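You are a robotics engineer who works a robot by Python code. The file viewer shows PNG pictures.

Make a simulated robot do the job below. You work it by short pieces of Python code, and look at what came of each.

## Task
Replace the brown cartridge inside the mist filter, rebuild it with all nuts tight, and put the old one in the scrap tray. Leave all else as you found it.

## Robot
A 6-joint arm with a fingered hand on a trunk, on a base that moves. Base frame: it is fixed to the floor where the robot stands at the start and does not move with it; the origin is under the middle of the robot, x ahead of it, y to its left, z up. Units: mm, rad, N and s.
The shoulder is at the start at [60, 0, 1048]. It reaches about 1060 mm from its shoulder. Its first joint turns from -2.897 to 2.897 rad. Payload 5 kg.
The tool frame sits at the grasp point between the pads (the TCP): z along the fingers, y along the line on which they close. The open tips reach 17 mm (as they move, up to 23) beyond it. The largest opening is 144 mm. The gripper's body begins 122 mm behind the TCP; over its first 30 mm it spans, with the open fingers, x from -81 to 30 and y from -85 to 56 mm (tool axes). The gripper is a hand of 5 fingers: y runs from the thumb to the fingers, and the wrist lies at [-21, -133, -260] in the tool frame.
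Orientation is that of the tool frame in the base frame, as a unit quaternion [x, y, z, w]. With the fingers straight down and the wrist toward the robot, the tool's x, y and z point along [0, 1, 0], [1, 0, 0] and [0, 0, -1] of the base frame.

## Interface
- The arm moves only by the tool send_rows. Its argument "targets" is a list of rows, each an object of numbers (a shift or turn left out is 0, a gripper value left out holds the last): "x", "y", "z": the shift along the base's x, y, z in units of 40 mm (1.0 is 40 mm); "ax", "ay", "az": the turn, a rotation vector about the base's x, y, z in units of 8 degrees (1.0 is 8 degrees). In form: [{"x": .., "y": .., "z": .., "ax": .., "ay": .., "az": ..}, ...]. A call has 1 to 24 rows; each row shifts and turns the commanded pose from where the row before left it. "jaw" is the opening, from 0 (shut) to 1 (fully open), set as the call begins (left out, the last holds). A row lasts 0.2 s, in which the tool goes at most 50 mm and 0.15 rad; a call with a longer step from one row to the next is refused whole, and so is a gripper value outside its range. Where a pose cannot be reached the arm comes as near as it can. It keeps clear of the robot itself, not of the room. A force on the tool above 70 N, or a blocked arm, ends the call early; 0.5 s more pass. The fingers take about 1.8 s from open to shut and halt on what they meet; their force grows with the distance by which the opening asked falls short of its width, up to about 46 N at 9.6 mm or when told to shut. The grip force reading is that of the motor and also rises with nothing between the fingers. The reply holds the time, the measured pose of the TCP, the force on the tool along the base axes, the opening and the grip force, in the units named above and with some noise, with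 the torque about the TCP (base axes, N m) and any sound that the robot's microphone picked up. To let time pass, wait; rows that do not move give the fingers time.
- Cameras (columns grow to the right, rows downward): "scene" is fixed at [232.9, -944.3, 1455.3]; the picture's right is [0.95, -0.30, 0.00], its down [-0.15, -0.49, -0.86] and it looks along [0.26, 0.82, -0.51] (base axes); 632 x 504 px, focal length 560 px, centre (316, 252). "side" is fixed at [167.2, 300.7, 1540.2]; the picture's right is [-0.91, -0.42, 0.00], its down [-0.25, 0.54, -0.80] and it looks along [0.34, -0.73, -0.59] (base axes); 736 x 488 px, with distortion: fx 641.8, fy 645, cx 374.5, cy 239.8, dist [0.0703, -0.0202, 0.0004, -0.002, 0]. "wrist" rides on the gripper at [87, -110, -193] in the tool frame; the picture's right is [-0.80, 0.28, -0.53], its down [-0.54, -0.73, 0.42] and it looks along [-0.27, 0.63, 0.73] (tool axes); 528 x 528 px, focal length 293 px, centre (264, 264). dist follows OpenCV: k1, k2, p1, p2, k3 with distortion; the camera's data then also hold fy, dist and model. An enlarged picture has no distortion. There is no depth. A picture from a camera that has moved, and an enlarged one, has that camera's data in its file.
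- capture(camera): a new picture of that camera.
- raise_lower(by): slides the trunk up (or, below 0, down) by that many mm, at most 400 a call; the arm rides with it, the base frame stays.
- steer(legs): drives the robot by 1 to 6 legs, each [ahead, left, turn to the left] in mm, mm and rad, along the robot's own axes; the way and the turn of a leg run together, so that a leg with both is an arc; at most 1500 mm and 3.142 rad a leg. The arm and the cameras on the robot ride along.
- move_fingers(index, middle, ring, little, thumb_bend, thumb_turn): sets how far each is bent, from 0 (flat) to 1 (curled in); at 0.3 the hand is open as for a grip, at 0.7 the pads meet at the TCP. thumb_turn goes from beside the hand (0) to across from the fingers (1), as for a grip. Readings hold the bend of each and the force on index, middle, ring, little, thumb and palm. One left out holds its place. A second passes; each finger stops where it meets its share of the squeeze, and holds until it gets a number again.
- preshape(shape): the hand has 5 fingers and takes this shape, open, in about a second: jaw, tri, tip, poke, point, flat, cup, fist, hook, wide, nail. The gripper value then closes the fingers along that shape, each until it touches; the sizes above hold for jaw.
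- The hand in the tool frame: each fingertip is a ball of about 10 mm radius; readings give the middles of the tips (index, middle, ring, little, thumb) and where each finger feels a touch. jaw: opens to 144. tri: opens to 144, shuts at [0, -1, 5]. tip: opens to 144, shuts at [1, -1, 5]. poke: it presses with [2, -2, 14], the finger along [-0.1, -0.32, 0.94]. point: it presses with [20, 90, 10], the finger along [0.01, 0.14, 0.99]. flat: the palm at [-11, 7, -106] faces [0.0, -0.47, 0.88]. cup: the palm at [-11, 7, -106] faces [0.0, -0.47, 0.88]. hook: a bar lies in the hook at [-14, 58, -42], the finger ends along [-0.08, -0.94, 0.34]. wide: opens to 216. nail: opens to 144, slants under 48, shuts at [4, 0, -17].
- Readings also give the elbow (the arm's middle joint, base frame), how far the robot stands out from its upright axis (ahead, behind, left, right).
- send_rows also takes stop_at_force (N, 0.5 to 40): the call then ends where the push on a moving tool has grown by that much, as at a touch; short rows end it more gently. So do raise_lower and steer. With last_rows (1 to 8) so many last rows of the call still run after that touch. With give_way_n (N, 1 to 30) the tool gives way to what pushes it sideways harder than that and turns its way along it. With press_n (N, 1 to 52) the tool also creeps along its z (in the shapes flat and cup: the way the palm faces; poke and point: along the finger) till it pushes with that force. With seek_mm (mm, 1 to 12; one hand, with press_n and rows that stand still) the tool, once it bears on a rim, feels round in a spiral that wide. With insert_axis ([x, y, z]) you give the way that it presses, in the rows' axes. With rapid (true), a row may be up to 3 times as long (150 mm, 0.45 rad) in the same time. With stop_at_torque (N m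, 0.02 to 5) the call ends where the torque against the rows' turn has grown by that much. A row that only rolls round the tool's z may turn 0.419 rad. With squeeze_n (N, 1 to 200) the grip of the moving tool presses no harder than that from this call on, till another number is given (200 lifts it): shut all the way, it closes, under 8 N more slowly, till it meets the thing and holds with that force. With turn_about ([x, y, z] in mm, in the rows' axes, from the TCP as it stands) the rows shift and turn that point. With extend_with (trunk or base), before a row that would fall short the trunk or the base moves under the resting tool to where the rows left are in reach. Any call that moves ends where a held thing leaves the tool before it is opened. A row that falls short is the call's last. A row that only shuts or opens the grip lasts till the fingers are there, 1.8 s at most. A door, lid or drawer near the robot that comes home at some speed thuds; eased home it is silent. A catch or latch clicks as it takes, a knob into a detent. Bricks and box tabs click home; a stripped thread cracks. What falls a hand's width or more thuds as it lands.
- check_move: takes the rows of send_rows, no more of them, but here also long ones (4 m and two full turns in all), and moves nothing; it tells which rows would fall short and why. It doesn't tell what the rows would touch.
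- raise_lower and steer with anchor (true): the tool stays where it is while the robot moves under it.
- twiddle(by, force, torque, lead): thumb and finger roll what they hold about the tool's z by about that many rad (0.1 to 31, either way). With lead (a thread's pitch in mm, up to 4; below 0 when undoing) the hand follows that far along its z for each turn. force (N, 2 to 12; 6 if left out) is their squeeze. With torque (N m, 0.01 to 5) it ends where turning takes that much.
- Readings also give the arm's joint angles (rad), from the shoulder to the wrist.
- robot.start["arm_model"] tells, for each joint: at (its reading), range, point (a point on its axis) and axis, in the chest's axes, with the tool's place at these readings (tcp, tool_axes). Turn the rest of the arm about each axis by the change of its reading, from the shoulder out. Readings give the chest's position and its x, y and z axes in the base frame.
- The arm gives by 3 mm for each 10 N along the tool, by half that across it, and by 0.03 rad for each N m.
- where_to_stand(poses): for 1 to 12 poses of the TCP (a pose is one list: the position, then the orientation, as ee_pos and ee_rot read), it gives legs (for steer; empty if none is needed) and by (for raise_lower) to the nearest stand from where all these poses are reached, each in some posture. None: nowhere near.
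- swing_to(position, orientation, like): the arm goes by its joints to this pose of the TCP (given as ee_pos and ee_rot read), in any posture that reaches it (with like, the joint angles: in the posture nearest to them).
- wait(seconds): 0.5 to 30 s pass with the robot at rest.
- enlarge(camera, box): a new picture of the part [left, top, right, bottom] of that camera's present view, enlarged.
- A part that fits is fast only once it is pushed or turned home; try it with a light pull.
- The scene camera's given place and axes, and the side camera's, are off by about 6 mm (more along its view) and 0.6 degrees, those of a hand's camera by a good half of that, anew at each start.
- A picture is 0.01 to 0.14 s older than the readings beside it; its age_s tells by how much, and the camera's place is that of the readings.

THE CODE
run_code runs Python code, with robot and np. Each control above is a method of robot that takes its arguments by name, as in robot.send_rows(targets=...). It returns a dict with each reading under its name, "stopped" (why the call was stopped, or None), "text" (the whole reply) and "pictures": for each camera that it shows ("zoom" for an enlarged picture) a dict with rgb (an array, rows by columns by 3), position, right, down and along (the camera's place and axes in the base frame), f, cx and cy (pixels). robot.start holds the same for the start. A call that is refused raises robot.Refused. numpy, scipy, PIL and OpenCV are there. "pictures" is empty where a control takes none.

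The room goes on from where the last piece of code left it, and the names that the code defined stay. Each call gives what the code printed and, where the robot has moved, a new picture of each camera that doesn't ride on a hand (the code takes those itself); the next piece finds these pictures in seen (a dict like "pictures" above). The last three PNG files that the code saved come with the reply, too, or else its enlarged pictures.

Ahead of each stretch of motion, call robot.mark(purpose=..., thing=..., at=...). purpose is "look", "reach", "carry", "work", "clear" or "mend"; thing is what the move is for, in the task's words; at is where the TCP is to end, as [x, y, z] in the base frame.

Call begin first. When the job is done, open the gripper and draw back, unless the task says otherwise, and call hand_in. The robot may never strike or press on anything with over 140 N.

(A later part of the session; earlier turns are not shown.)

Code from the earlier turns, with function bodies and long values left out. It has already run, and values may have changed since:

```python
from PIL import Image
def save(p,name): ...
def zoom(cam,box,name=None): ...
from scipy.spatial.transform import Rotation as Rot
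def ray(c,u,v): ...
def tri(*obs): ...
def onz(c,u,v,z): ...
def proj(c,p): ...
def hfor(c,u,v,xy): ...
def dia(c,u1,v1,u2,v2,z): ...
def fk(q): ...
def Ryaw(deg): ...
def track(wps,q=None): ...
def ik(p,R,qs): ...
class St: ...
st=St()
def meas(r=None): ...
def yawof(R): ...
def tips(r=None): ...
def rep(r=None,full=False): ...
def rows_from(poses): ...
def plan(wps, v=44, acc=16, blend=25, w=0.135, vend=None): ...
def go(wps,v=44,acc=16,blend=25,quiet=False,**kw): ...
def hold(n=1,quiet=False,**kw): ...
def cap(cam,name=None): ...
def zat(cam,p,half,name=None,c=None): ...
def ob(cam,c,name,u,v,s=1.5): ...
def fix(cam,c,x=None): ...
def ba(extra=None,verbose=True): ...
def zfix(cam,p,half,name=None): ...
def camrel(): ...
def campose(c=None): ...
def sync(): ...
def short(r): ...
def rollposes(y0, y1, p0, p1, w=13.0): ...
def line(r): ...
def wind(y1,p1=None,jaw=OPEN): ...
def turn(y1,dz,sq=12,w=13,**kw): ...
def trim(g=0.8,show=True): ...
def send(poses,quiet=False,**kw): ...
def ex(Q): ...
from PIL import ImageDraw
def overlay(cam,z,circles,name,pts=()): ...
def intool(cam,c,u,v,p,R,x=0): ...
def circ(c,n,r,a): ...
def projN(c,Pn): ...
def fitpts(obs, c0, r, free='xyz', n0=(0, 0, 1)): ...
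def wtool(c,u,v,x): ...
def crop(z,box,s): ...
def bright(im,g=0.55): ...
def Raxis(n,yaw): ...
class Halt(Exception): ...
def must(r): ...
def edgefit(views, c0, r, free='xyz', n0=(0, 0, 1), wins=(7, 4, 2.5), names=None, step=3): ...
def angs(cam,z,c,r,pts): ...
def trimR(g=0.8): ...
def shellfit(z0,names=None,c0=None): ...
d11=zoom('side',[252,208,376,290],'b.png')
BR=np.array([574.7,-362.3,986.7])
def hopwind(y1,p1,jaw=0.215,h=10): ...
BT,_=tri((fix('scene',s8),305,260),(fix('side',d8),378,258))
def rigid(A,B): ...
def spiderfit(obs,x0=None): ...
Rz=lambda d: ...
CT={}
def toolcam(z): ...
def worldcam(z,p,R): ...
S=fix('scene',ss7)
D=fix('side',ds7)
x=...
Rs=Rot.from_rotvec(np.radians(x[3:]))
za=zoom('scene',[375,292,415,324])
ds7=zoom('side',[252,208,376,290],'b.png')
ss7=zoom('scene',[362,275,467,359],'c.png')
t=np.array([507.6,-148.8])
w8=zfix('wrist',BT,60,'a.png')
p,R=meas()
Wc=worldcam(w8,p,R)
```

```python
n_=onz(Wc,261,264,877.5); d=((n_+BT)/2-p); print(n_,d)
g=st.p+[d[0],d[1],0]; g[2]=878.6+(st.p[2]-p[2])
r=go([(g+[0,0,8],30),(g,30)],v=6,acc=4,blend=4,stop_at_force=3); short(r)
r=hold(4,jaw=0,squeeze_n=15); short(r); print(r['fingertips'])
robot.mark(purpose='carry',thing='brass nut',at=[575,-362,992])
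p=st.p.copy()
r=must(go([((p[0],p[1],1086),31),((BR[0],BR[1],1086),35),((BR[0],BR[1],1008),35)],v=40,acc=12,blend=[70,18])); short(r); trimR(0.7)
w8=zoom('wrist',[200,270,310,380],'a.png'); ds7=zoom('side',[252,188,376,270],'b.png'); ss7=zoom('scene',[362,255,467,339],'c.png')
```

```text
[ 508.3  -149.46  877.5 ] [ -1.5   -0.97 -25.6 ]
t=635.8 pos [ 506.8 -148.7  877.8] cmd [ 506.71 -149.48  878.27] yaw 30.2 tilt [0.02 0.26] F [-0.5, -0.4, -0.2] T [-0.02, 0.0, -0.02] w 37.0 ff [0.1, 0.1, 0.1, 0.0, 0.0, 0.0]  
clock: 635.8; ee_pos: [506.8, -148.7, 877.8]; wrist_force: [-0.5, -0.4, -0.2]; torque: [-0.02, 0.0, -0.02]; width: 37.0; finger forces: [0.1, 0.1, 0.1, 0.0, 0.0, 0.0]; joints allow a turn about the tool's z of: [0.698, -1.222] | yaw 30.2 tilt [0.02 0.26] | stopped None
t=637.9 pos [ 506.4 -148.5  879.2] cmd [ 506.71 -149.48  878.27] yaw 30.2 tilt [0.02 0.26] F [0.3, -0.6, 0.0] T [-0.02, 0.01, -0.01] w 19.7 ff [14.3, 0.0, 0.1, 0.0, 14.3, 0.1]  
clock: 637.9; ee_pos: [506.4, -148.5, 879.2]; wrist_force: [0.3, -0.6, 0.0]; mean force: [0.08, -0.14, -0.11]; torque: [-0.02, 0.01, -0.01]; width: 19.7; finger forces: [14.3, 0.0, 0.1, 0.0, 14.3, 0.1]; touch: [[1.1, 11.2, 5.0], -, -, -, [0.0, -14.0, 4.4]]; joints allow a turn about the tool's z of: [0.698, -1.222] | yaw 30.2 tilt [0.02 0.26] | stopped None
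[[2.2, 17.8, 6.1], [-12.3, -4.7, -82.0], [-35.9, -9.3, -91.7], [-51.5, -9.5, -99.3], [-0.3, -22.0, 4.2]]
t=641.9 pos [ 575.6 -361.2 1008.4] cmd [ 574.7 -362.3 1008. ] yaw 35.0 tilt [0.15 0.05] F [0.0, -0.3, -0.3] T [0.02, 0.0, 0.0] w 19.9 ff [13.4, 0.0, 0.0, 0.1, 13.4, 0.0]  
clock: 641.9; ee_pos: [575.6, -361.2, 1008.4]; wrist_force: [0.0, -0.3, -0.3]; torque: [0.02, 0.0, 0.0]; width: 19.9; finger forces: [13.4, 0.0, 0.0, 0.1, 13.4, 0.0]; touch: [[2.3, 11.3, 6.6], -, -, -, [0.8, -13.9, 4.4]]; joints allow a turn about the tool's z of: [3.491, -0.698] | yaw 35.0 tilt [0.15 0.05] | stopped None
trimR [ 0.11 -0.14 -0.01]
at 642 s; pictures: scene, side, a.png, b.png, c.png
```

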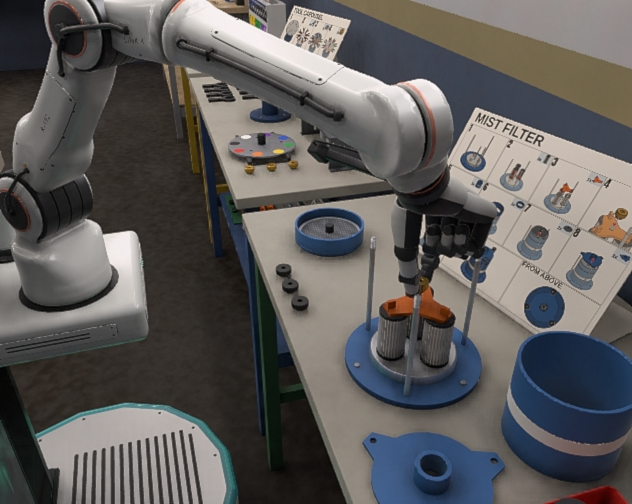

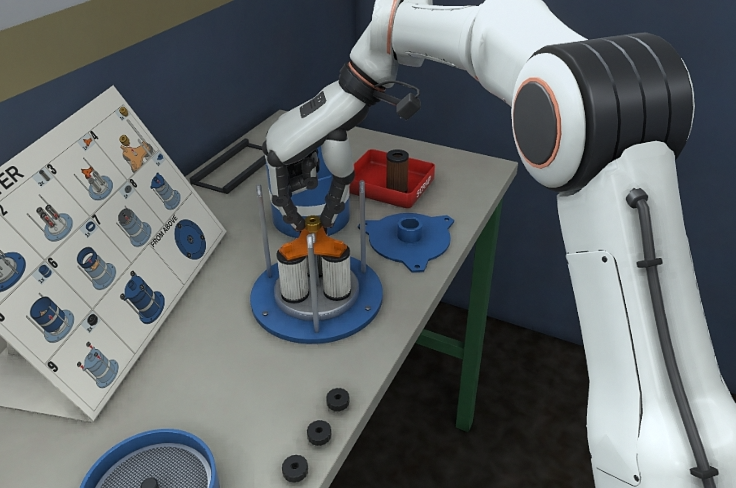

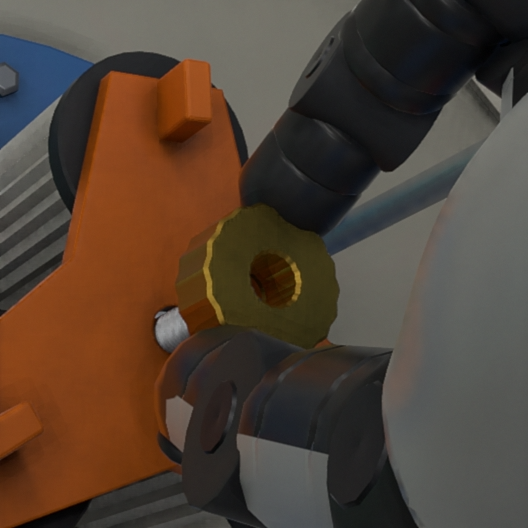

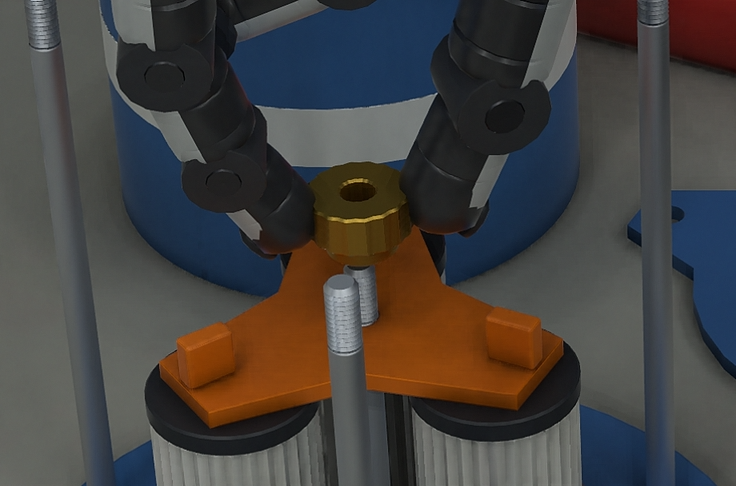

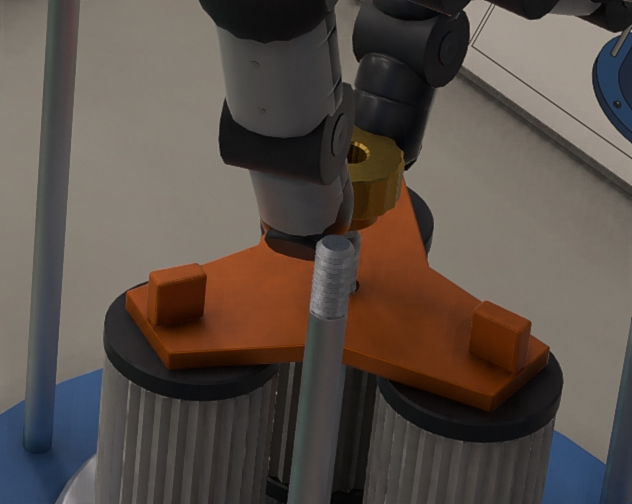

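```python
p,R=meas(); Wc=worldcam(w8,p,R)
n_,e=tri((fix('scene',ss7),349,152),(fix('side',ds7),358,189)); print(n_,e,tri((Wc,276,279),(fix('side',ds7),358,189)))
d=np.array([574.78,-362.3])-n_[:2]; print(d)
p1=st.p+np.r_[d,0]
r=go([(p1-[0,0,3],35),((p1[0],p1[1],986),35)],v=2.5,acc=2,blend=1.5,stop_at_force=2.5); short(r)
w8=zoom('wrist',[200,270,310,380],'a.png'); ds7=zoom('side',[252,208,376,290],'b.png'); ss7=zoom('scene',[362,275,467,359],'c.png')
```

```text
[ 573.47 -362.29 1007.96] [0.025316074543030673, 0.025316074542999806] (array([ 573.02, -361.95, 1008.07]), [0.26439187301082967, 0.2643918730105221])
[ 1.31 -0.01]
t=644.2 pos [ 576.1 -362.1  992.1] cmd [ 576.01 -362.31  992.04] yaw 35.0 tilt [0.05 0.1 ] F [2.2, -0.4, -3.3] T [0.06, -0.06, 0.0] w 19.0 ff [15.1, 0.1, 0.1, 0.0, 12.8, 0.0] STOP: stopped in row 9: the force on the tool changed by as much as was asked; the commanded pose now lies on the row's line, as far along as the tool got
clock: 644.2; ee_pos: [576.1, -362.1, 992.1]; wrist_force: [2.2, -0.4, -3.3]; torque: [0.06, -0.06, 0.0]; width: 19.0; finger forces: [15.1, 0.1, 0.1, 0.0, 12.8, 0.0]; touch: [[1.0, 11.4, 5.4], -, -, -, [1.2, -13.5, 3.4]]; joints allow a turn about the tool's z of: [1.047, -0.698]; stopped in row 9: the force on the tool changed by as much as was asked; the commanded pose now lies on the row's line, as far along as the tool got | yaw 35.0 tilt [0.05 0.1 ] | stopped stopped in row 9: the force on the tool changed by as much as was asked; the commanded pose now lies on the row's line, as far along as the tool got
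at 644 s; pictures: scene, side, a.png, b.png, c.png
```

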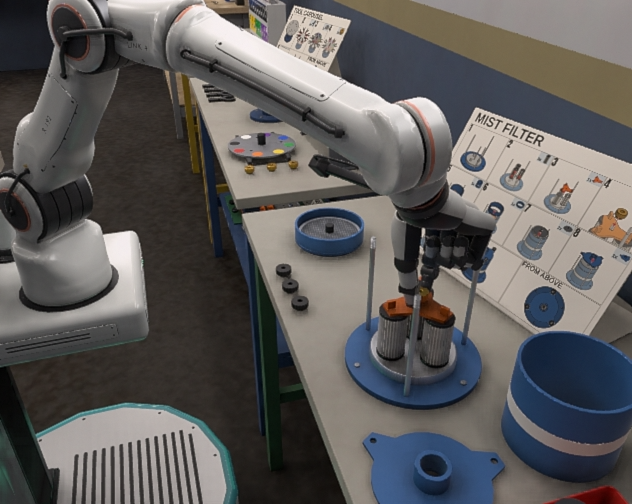

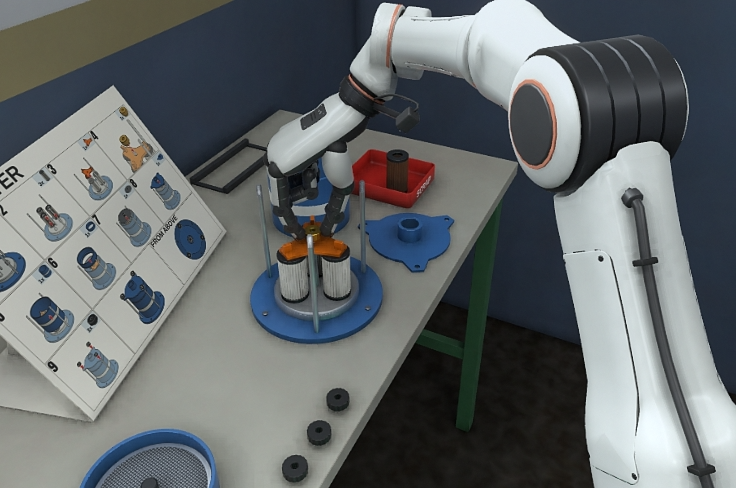

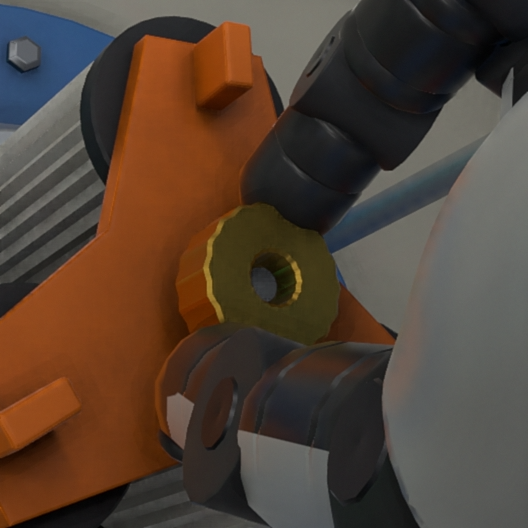

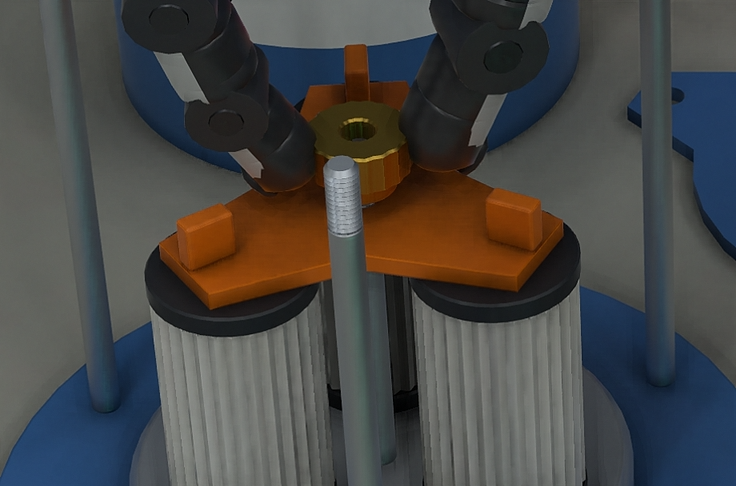

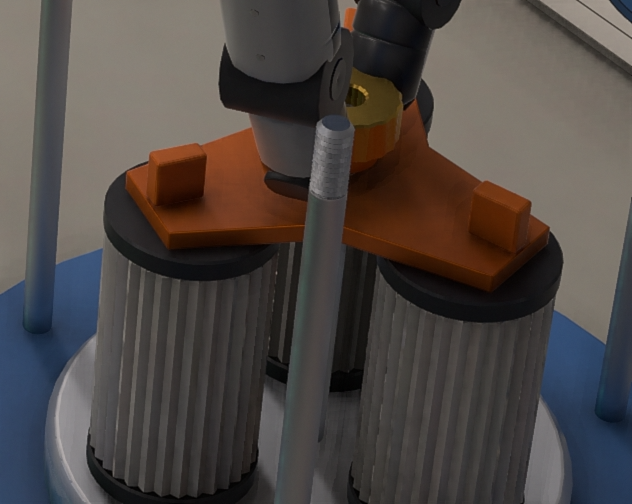

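```python
def pivotturn(c,y1,dz,step=8.3,**kw):
    y0=yawof(st.R); L=abs(y1-y0); n=2
    while True:
        steps=np.array([min(step,3.5*(k+0.8),3.5*(n-k-0.2)) for k in range(n)])
        if steps.sum()>=L: break
        n+=1
    fr=np.cumsum(steps)/steps.sum(); c=np.array([c[0],c[1],st.p[2]]); p0=st.p.copy()
    ps=[(c+Rz((y1-y0)*f)@(p0-c)+[0,0,dz*min(1,0.6*min(1,f*6)+0.4*f)],Ryaw(y0+(y1-y0)*f)) for f in fr]
    r=send(ps,quiet=True,**kw); line(r); return r
robot.mark(purpose='work',thing='brass nut',at=[575,-362,988])
r=pivotturn((574.9,-362.4),-97,-1.8,stop_at_torque=0.2)
def nutpic(name=None): return zoom('wrist',[200,270,310,380],name)
ds7=zoom('side',[252,208,376,290],'a.png'); ss7=zoom('scene',[362,275,467,359],'b.png')
if not r['stopped']:
    must(hopwind(35,(574.9,-362.5,990.6))); r=turn(-97,-0.46,sq=15,w=12,stop_at_torque=0.2)
    must(hopwind(35,st.p))
    ds8=zoom('side',[252,208,376,290],'c.png')
```

```text
t=648.1 [ 574.  -362.8  991.3] yaw -96.9 F [-0.4, -2.2, -3.4] T [-0.04, 0.02, 0.02] w 18.5 ff 14.6 12.7 
  t=652.2 [ 574.3 -363.   991.8] yaw 35.2 F [-0.3, 0.2, -1.0] T [0.0, 0.02, 0.0] w 32.7 ff 0.1 0.1 
  t=656.7 [ 574.2 -362.8  992.3] yaw -96.9 F [1.6, 1.2, 0.0] T [-0.04, 0.0, 0.03] w 20.7 ff 13.1 13.2 
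  t=661.8 [ 574.3 -361.9  993.8] yaw 35.1 F [0.2, 0.6, 0.6] T [0.02, 0.01, 0.03] w 30.3 ff 0.0 0.1
at 662 s; pictures: scene, side, a.png, b.png, c.png
```

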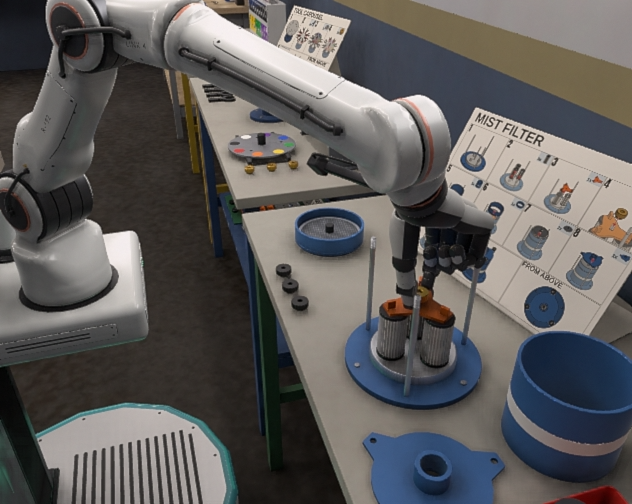

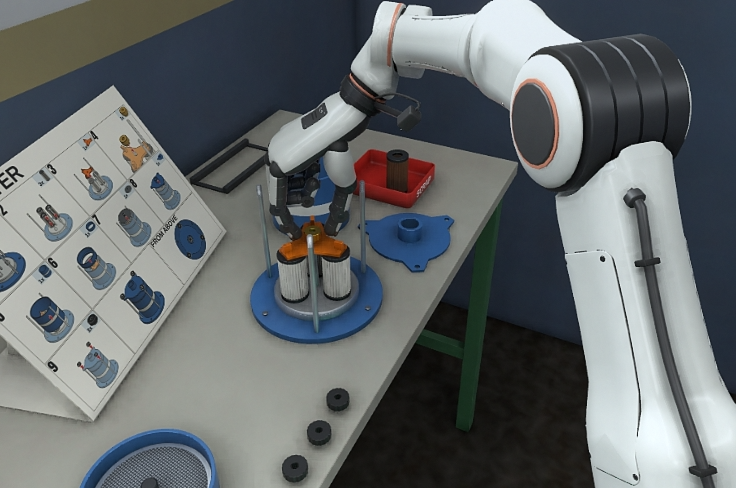

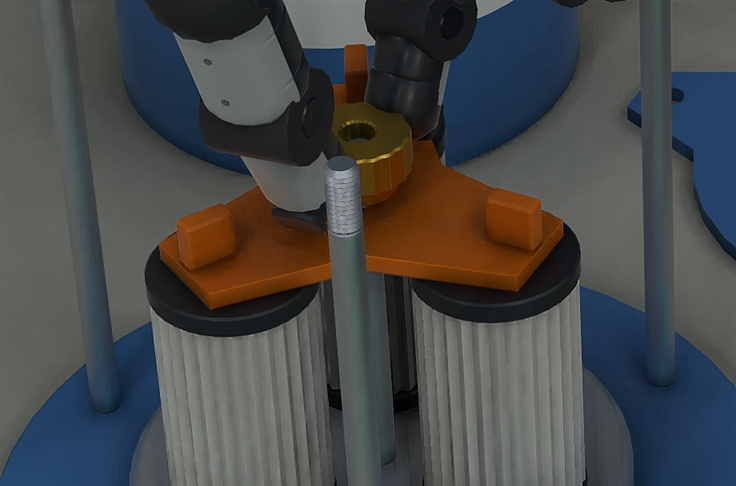

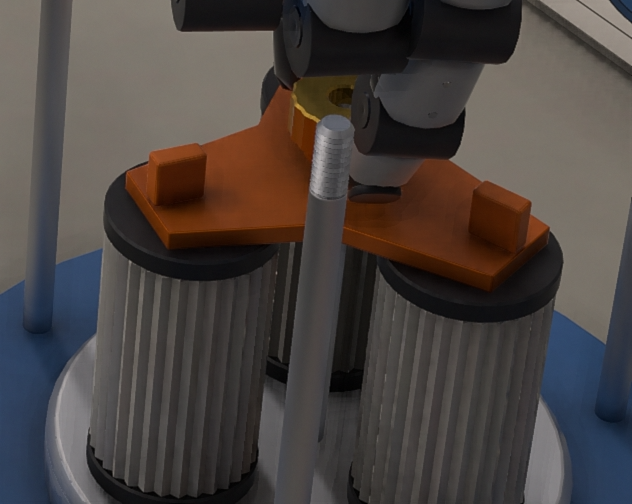

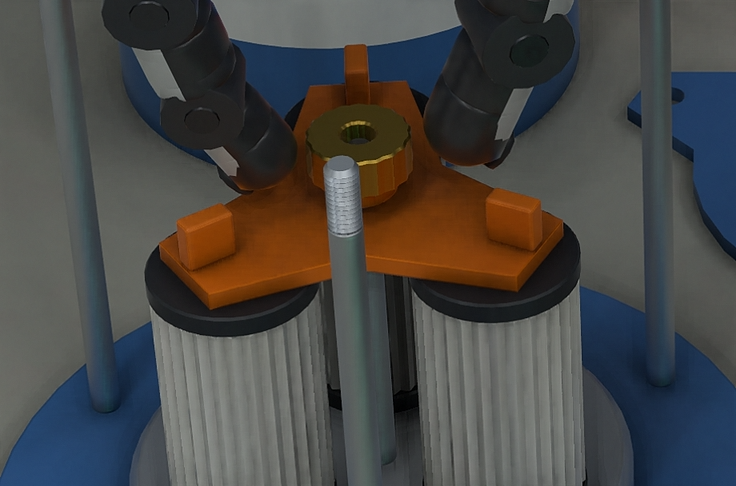

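```python
st.p[2]+=2.7
must(go([((574.9,-362.4,990.0),35)],v=3,acc=3))
hist=[]
for k in range(7):
    r=turn(-97,-0.46,sq=18,w=11,stop_at_torque=0.15)
    if r['stopped']: break
    must(hopwind(35,st.p))
    hist.append(zoom('side',[296,217,330,239]))
short(r)
im=Image.new('RGB',(368*3,243*2))
for i,z in enumerate(hist[:6]): im.paste(Image.fromarray(z['rgb'].astype(np.uint8)).resize((368,243)),(368*(i%3),243*(i//3)))
im.save('a.png'); ds8=zoom('side',[252,208,376,290],'b.png'); w8=nutpic('c.png')
```

```text
t=662.4 pos [ 574.1 -361.   989.4] cmd [ 574.9 -362.4  990. ] yaw 35.1 tilt [-0.1   0.05] F [-0.5, 0.3, 0.6] T [0.03, 0.0, 0.01] w 30.3 ff [0.1, 0.1, 0.0, 0.0, 0.1, 0.0]  
  t=666.5 [ 574.  -361.1  989.1] yaw -96.8 F [1.3, -1.9, 0.0] T [-0.01, -0.01, 0.0] w 19.8 ff 16.9 14.5 
  t=670.7 [ 574.7 -362.7  989.1] yaw 35.3 F [0.1, 0.4, -0.8] T [-0.01, -0.01, 0.02] w 33.1 ff 0.0 0.1 
  t=674.8 [ 574.7 -361.   988.6] yaw -96.8 F [1.7, 0.1, 1.6] T [0.0, -0.01, 0.02] w 22.7 ff 15.7 15.5 
  t=679.0 [ 574.2 -361.3  988.2] yaw 35.5 F [-0.4, 0.1, -0.1] T [0.01, 0.02, -0.01] w 34.0 ff 0.1 0.0 
  t=683.3 [ 575.6 -361.6  989.2] yaw -97.1 F [4.9, 0.0, -0.8] T [-0.01, 0.01, 0.01] w 22.6 ff 14.8 14.9 
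  t=688.2 [ 575.4 -361.   987.2] yaw 35.2 F [0.3, 0.6, 0.0] T [-0.01, 0.04, -0.01] w 31.4 ff 0.0 0.0 
  t=692.3 [ 574.7 -362.5  987.6] yaw -96.5 F [1.7, -2.6, 0.6] T [-0.01, 0.01, 0.02] w 22.8 ff 16.2 13.9 
  t=696.2 [ 574.8 -361.4  986.2] yaw 35.6 F [-0.4, 0.4, 0.5] T [0.04, 0.0, -0.01] w 30.5 ff 0.0 0.1 
  t=699.9 [ 576.1 -360.9  987.7] yaw -96.9 F [2.7, -2.6, 0.1] T [-0.03, -0.03, 0.0] w 19.0 ff 17.4 15.0 
  t=704.1 [ 573.4 -361.3  988.1] yaw 35.5 F [0.3, -0.5, 0.8] T [-0.02, 0.0, 0.01] w 34.8 ff 0.0 0.0 
  t=708.1 [ 575.5 -362.7  987.4] yaw -96.9 F [2.1, -3.2, -0.5] T [-0.07, 0.03, 0.0] w 22.8 ff 15.5 13.7 
  t=712.1 [ 574.6 -361.3  987.6] yaw 35.6 F [0.2, -0.6, -0.4] T [0.03, -0.02, 0.02] w 29.1 ff 0.0 0.1 
  t=716.5 [ 580.1 -362.1  987. ] yaw -94.8 F [4.8, -0.1, 1.0] T [-0.04, 0.0, 0.09] w 16.9 ff 18.3 16.5 stopped in row 15: the torque grew by the amount asked; the commanded pose is now the measured one
clock: 716.5; ee_pos: [580.1, -362.1, 987.0]; wrist_force: [4.8, -0.1, 1.0]; torque: [-0.04, 0.0, 0.09]; width: 16.9; finger forces: [18.3, 0.1, 0.0, 0.0, 16.5, 0.1]; touch: [[-0.1, 12.5, 4.5], -, -, -, [-0.9, -12.7, 4.5]]; joints allow a turn about the tool's z of: [1.396, -0.873]; stopped in row 15: the torque grew by the amount asked; the commanded pose is now the measured one | yaw -94.8 tilt [ 0.9  -0.38] | stopped stopped in row 15: the torque grew by the amount asked; the commanded pose is now the measured one
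at 716 s; pictures: scene, side, a.png, b.png, c.png
```

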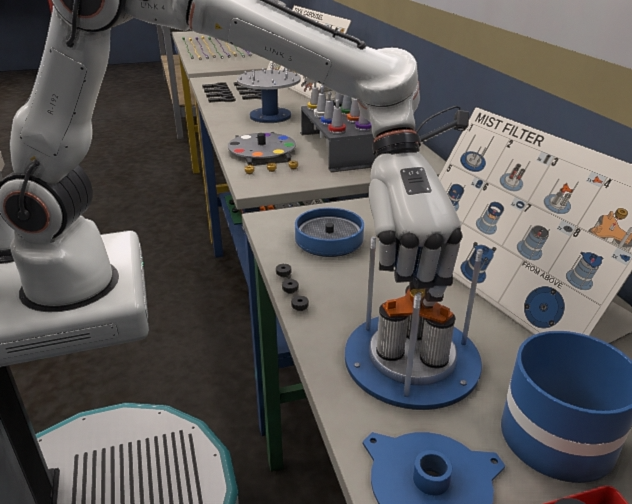

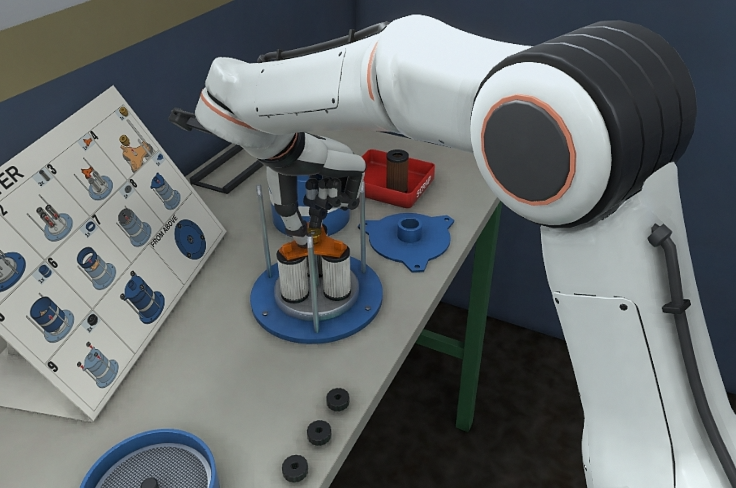

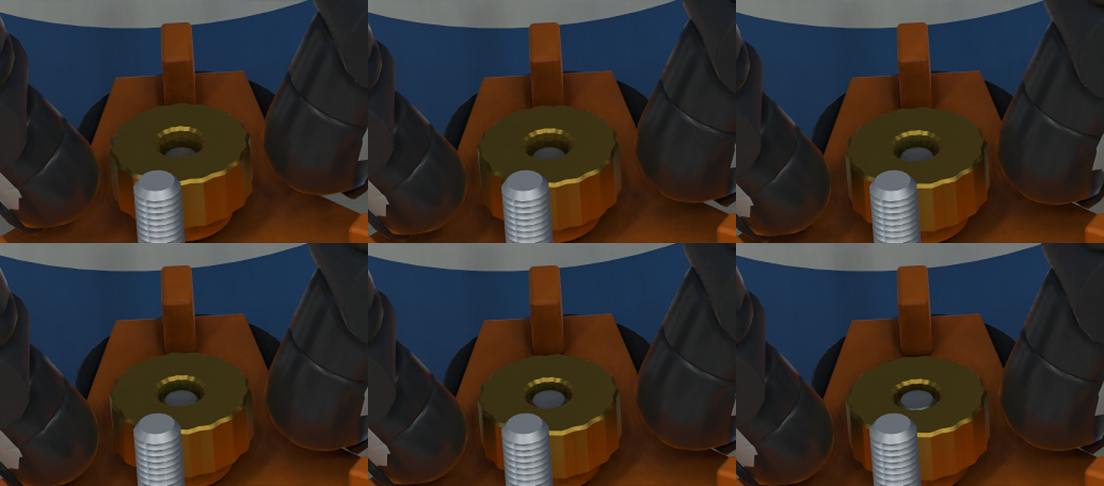

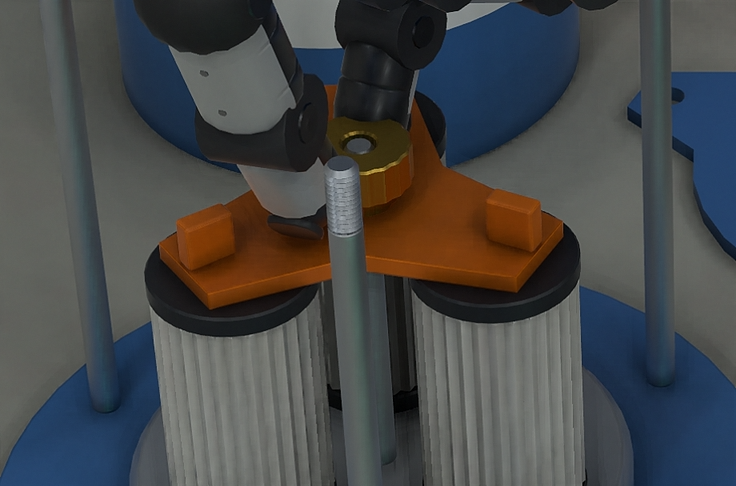

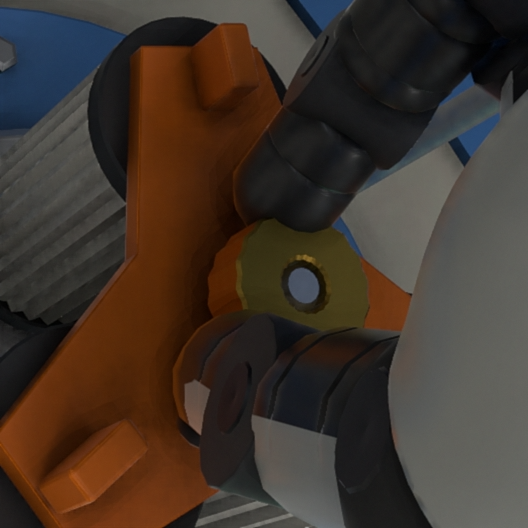

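```python
im=Image.new('RGB',(1200,600))
for i,z in enumerate((d11,ds8)):
    c_=bright(crop(z,(290,90,440,240),4),0.8); d=ImageDraw.Draw(c_)
    for yy in range(0,600,40): d.line((0,yy,12,yy),fill=(255,255,255)); d.line((588,yy,600,yy),fill=(255,255,255))
    im.paste(c_,(600*i,0))
im.save('a.png'); print(st.r['text'])
```

```text
clock: 716.5
ee_pos: [580.1, -362.1, 987.0]
ee_rot: [0.999, -0.042, 0.008, 0.003]
wrist_force: [4.8, -0.1, 1.0]
torque: [-0.04, 0.0, 0.09]
width: 16.9
finger_force: 18.0
shape: tip
bend: [0.66, 1.0, 1.0, 1.0, 0.65, 1.0]
finger forces: [18.3, 0.1, 0.0, 0.0, 16.5, 0.1]
fingertips: [[3.0, 17.4, 6.5], [-12.6, -2.9, -84.4], [-36.3, -6.8, -94.0], [-52.4, -8.4, -100.0], [-1.0, -19.2, 3.3]]
touch: [[-0.1, 12.5, 4.5], -, -, -, [-0.9, -12.7, 4.5]]
joint angles: [0.421, 0.347, 0.0, 1.613, -1.054, 1.23, 1.225]
elbow: [204.3, -63.5, 1367.8]
joints allow a turn about the tool's z of: [1.396, -0.873]
trunk travel left (down, up): [-457.0, 133.0]
robot x, y, heading: [-0.1, 1.3, 0.001]
stands out: [692.0, 319.0, 319.0, 422.0]
chest position: [0.8, -1.5, 1048.4]
chest axes: [[1.0, 0.0, -0.0015], [0.0, 1.0, 0.0004], [0.0015, -0.0004, 1.0]]
stopped in row 15: the torque grew by the amount asked; the commanded pose is now the measured one
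at 716 s; pictures: a.png
```

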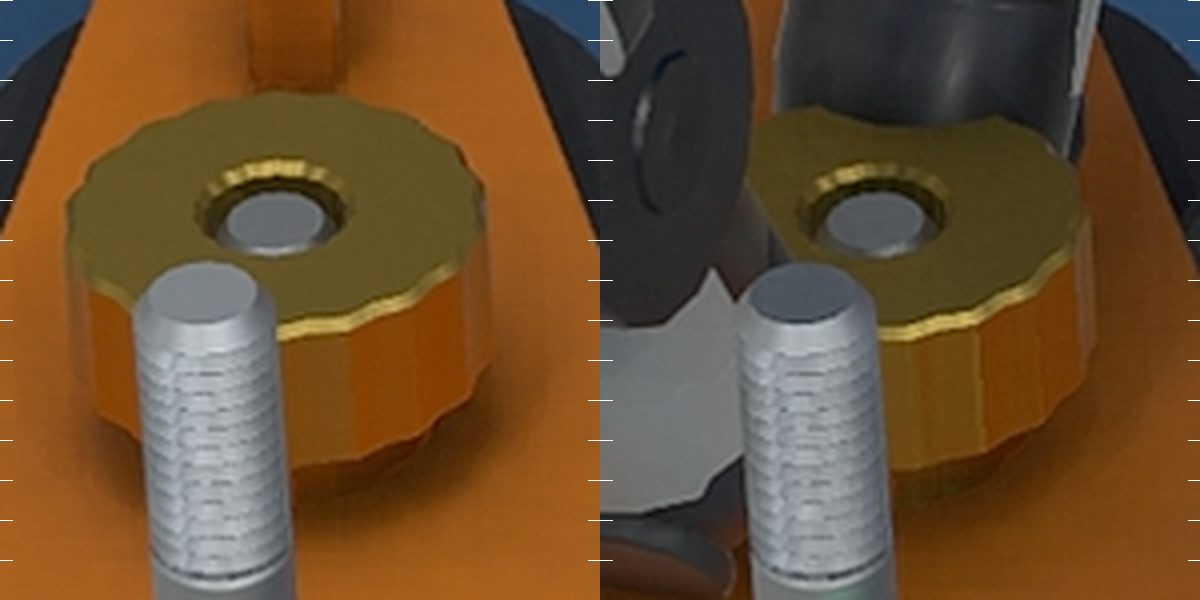

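```python
import inspect
print(st.p, yawof(st.R))
print(st.r['text'])
zfix('side',np.array([574.7,-362.3,985.]),70,'a.png')
zfix('scene',np.array([574.7,-362.3,985.]),70,'b.png')
```

```text
[ 580.1 -362.1  987. ] -94.81730411342467
clock: 716.5
ee_pos: [580.1, -362.1, 987.0]
ee_rot: [0.999, -0.042, 0.008, 0.003]
wrist_force: [4.8, -0.1, 1.0]
torque: [-0.04, 0.0, 0.09]
width: 16.9
finger_force: 18.0
shape: tip
bend: [0.66, 1.0, 1.0, 1.0, 0.65, 1.0]
finger forces: [18.3, 0.1, 0.0, 0.0, 16.5, 0.1]
fingertips: [[3.0, 17.4, 6.5], [-12.6, -2.9, -84.4], [-36.3, -6.8, -94.0], [-52.4, -8.4, -100.0], [-1.0, -19.2, 3.3]]
touch: [[-0.1, 12.5, 4.5], -, -, -, [-0.9, -12.7, 4.5]]
joint angles: [0.421, 0.347, 0.0, 1.613, -1.054, 1.23, 1.225]
elbow: [204.3, -63.5, 1367.8]
joints allow a turn about the tool's z of: [1.396, -0.873]
trunk travel left (down, up): [-457.0, 133.0]
robot x, y, heading: [-0.1, 1.3, 0.001]
stands out: [692.0, 319.0, 319.0, 422.0]
chest position: [0.8, -1.5, 1048.4]
chest axes: [[1.0, 0.0, -0.0015], [0.0, 1.0, 0.0004], [0.0015, -0.0004, 1.0]]
stopped in row 15: the torque grew by the amount asked; the commanded pose is now the measured one
at 716 s; pictures: a.png, b.png
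```

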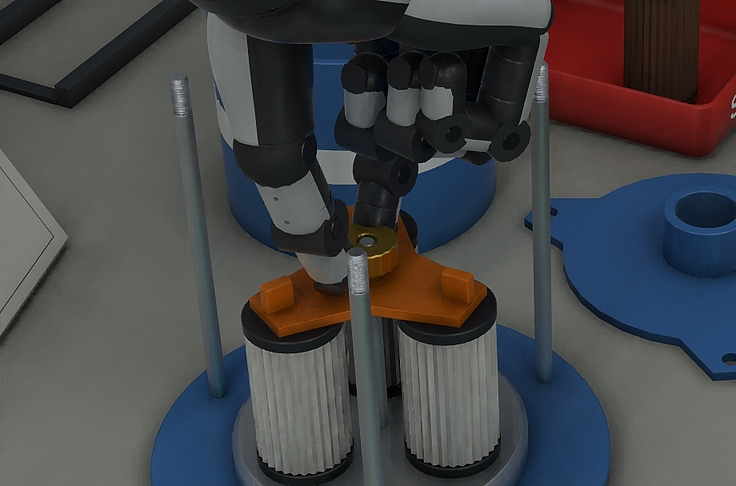

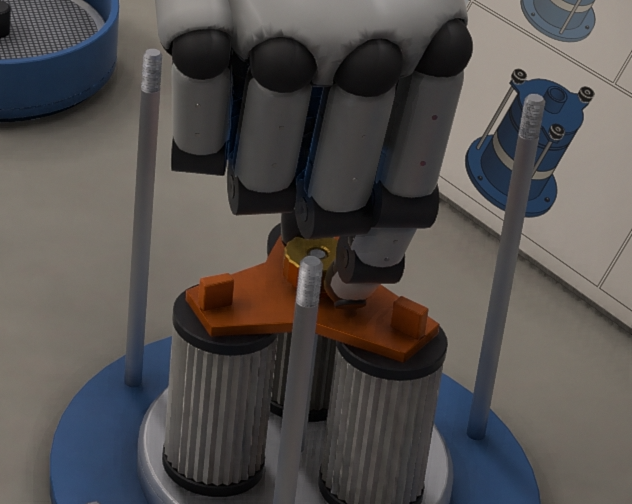

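```python
robot.mark(purpose="work",thing="brass nut",at=[574.8,-362.4,987.5])
p0=st.p.copy(); p1=np.array([574.8,-362.4,987.5])
r=send([(p0,st.R.copy()),((p0+p1)/2,Ryaw(-92)),(p1,Ryaw(-89))],quiet=True,jaw=0.215); short(r)
zfix('side',np.array([574.7,-362.3,985.]),40,'a.png')
print(r['fingertips'])
```

```text
clock: 719.7; ee_pos: [571.2, -361.2, 988.1]; wrist_force: [0.0, 0.4, 0.5]; torque: [0.03, -0.01, 0.0]; width: 32.4; finger forces: [0.1, 0.0, 0.0, 0.0, 0.1, 0.0]; joints allow a turn about the tool's z of: [1.396, -0.698] | yaw -88.7 tilt [-0.23 -0.12] | stopped None
[[-0.7, 26.8, 6.5], [-12.1, -5.7, -66.6], [-35.5, -10.0, -77.7], [-51.4, -11.9, -87.4], [-1.0, -27.4, 4.0]]
at 720 s; pictures: scene, side, a.png
```

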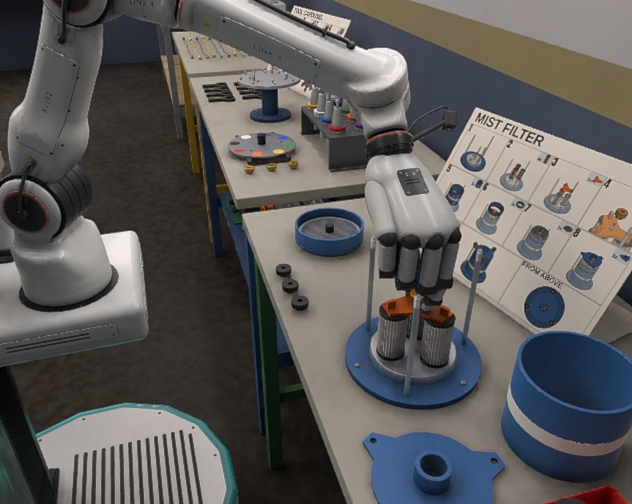

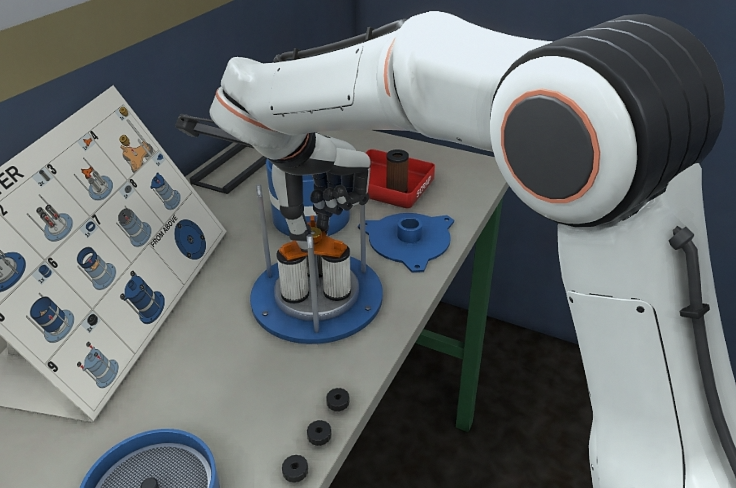

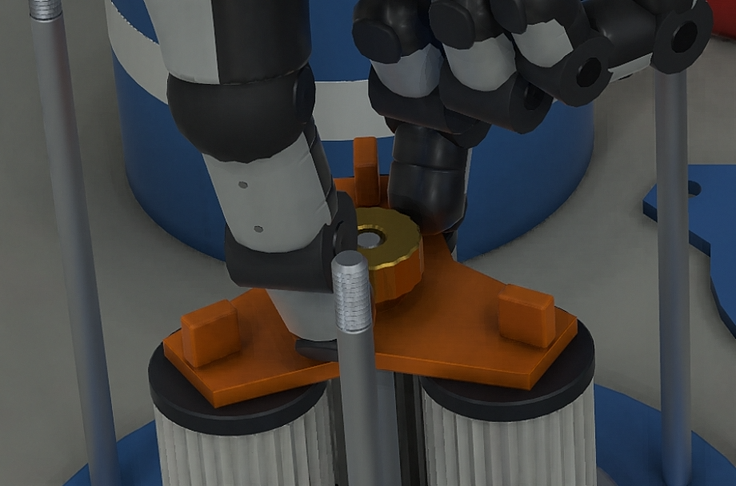

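```python
print(campose()[0], meas()[0], st.p)
st.p=meas()[0].copy(); st.R=meas()[1].copy()
p1=np.array([574.6,-362.2,987.6])
r=must(send([(p1,Ryaw(-89)),(p1,Ryaw(-89))],quiet=True)); short(r)
r=must(hold(2,quiet=True,jaw=0,squeeze_n=32)); short(r)
print(r['fingertips'],r['touch'])
P0=zfix('side',np.array([574.7,-362.3,985.]),25,'a.png')
```

```text
[ 572.14 -362.79  986.98] [ 571.2 -361.2  988.1] [ 574.8 -362.4  987.5]
clock: 720.2; ee_pos: [576.6, -363.5, 987.7]; wrist_force: [-0.3, 0.4, -0.5]; torque: [0.01, 0.04, -0.02]; width: 32.4; finger forces: [0.1, 0.0, 0.0, 0.0, 0.1, 0.0]; joints allow a turn about the tool's z of: [1.396, -0.873] | yaw -88.7 tilt [-0.23 -0.12] | stopped None
clock: 721.7; ee_pos: [576.1, -364.1, 987.5]; wrist_force: [-1.7, -0.1, -0.6]; mean force: [-0.65, 0.07, -0.21]; torque: [0.0, -0.01, -0.09]; width: 17.0; finger forces: [30.7, 0.1, 0.1, 0.0, 31.1, 0.0]; touch: [[3.0, 10.7, 5.9], -, -, -, [-1.1, -14.1, 4.1]]; joints allow a turn about the tool's z of: [1.396, -0.873] | yaw -89.0 tilt [0.11 0.23] | stopped None
[[1.2, 16.7, 6.1], [-12.3, -5.1, -76.5], [-34.9, -9.2, -87.7], [-50.6, -9.6, -95.6], [0.2, -22.2, 4.5]] [[3.0, 10.7, 5.9], None, None, None, [-1.1, -14.1, 4.1]]
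at 722 s; pictures: scene, side, a.png
```

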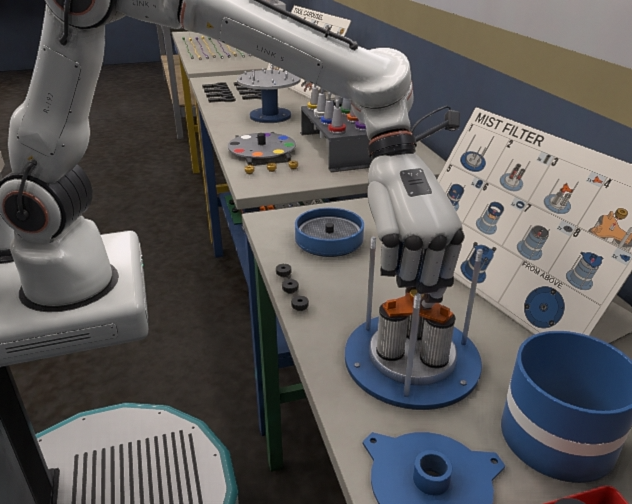

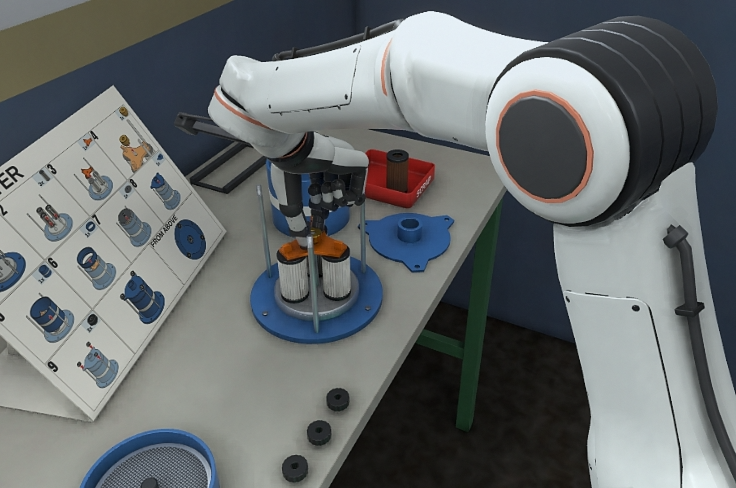

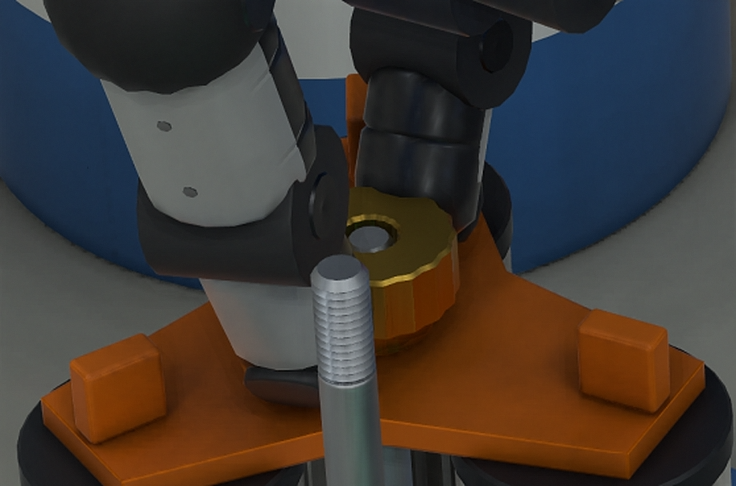

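```python
ps=[(st.p.copy(),Ryaw(-89-2.5*(k+1))) for k in range(18)]
r=send(ps,quiet=True,stop_at_torque=0.33); short(r)
print(r['fingertips'],r['touch'])
P1=zfix('side',np.array([574.7,-362.3,985.]),25,'b.png')
```

```text
clock: 725.8; ee_pos: [576.3, -364.3, 987.4]; wrist_force: [-1.9, -0.2, 0.0]; torque: [-0.01, -0.02, 0.33]; width: 16.2; finger forces: [34.4, 0.0, 0.0, 0.1, 34.4, 0.0]; touch: [[-0.3, 11.3, 5.0], -, -, -, [-0.8, -15.0, 3.9]]; joints allow a turn about the tool's z of: [0.873, -1.222]; stopped in row 12: the torque grew by the amount asked; the commanded pose is now the measured one | yaw -116.6 tilt [-0.03 -0.11] | stopped stopped in row 12: the torque grew by the amount asked; the commanded pose is now the measured one
[[1.5, 16.7, 5.0], [-11.6, -2.6, -84.0], [-35.4, -6.3, -92.8], [-52.5, -8.3, -100.3], [-1.5, -20.8, 3.4]] [[-0.3, 11.3, 5.0], None, None, None, [-0.8, -15.0, 3.9]]
at 726 s; pictures: scene, side, b.png
```

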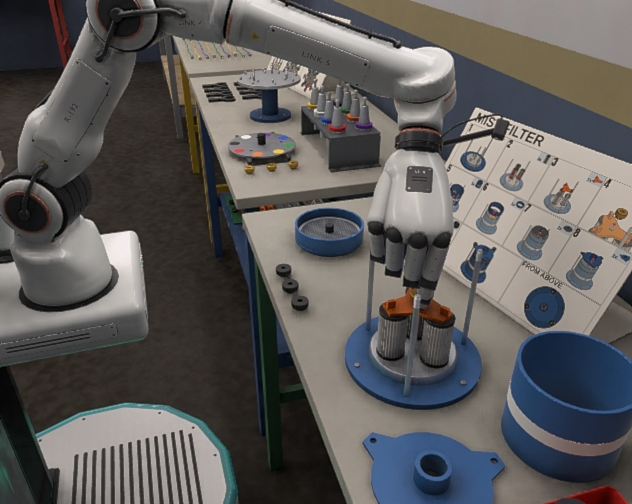

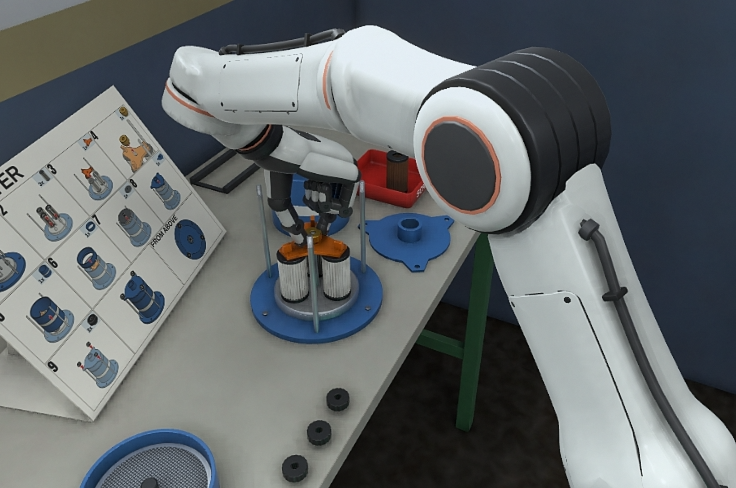

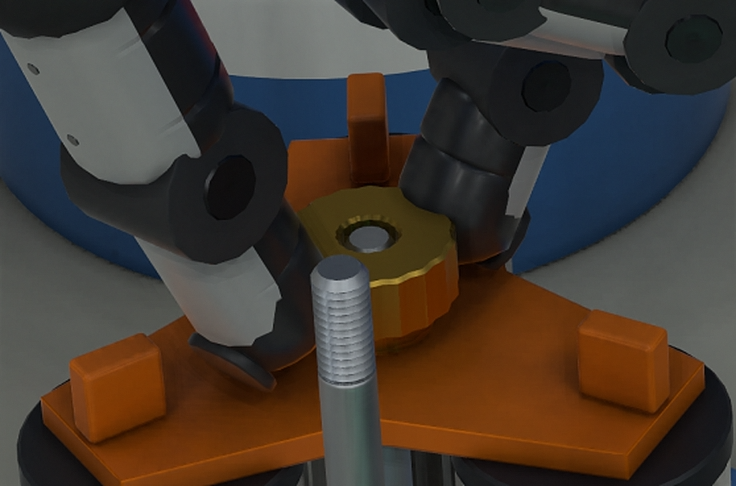

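```python
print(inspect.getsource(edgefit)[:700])
zs=zfix('scene',np.array([693,-556,925.]),115,'a.png')
zd=zfix('side',np.array([693,-556,925.]),115,'b.png')
c,n,r_=edgefit([('scene',zs,[(20,160)])],[693,-556,980],71.9,'xy',(6,3,2),['c.png'])
```

```text
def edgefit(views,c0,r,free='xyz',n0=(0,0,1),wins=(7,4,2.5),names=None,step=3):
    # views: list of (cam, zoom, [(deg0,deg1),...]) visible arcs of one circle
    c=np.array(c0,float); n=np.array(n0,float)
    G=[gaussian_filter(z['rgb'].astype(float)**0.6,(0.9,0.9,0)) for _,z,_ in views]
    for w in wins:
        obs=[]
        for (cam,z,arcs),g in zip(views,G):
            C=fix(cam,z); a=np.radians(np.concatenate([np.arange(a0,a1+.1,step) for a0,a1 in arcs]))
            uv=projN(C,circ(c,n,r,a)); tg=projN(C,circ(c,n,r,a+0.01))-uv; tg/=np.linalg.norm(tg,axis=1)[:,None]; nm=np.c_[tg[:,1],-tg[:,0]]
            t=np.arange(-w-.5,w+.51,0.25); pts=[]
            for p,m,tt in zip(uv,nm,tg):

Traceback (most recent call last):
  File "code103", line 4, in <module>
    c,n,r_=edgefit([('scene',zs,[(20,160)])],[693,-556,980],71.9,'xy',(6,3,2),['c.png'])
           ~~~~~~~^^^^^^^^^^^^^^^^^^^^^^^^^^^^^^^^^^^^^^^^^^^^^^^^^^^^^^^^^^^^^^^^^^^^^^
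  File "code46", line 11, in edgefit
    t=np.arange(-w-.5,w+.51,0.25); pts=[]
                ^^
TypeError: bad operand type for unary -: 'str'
at 726 s; pictures: a.png, b.png
```

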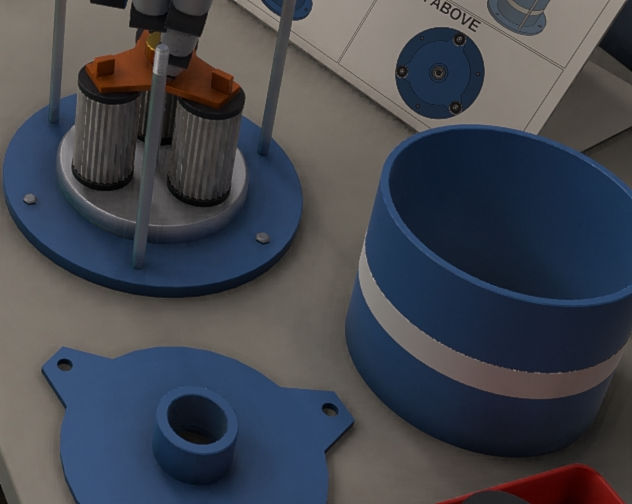

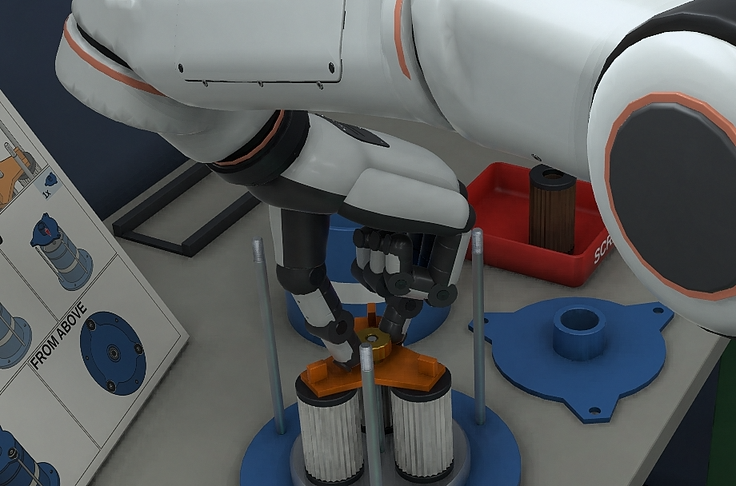

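```python
c1,n,r_=edgefit([('scene',zs,[(30,165)])],[693,-556,980],71.9,'xy',wins=(6,3,2),names=['c.png'])
c2,n,r_=edgefit([('scene',zs,[(150,300)])],[693,-556,861.6],71.9,'xy',wins=(6,3,2),names=['d.png'])
```

```text
fit [ 692.91 -556.32  980.  ] tilt deg [0. 0.] r 71.90 rms 0.30 [44]
fit [ 692.95 -556.24  861.6 ] tilt deg [0. 0.] r 71.90 rms 0.23 [48]
at 726 s; pictures: c.png, d.png
```

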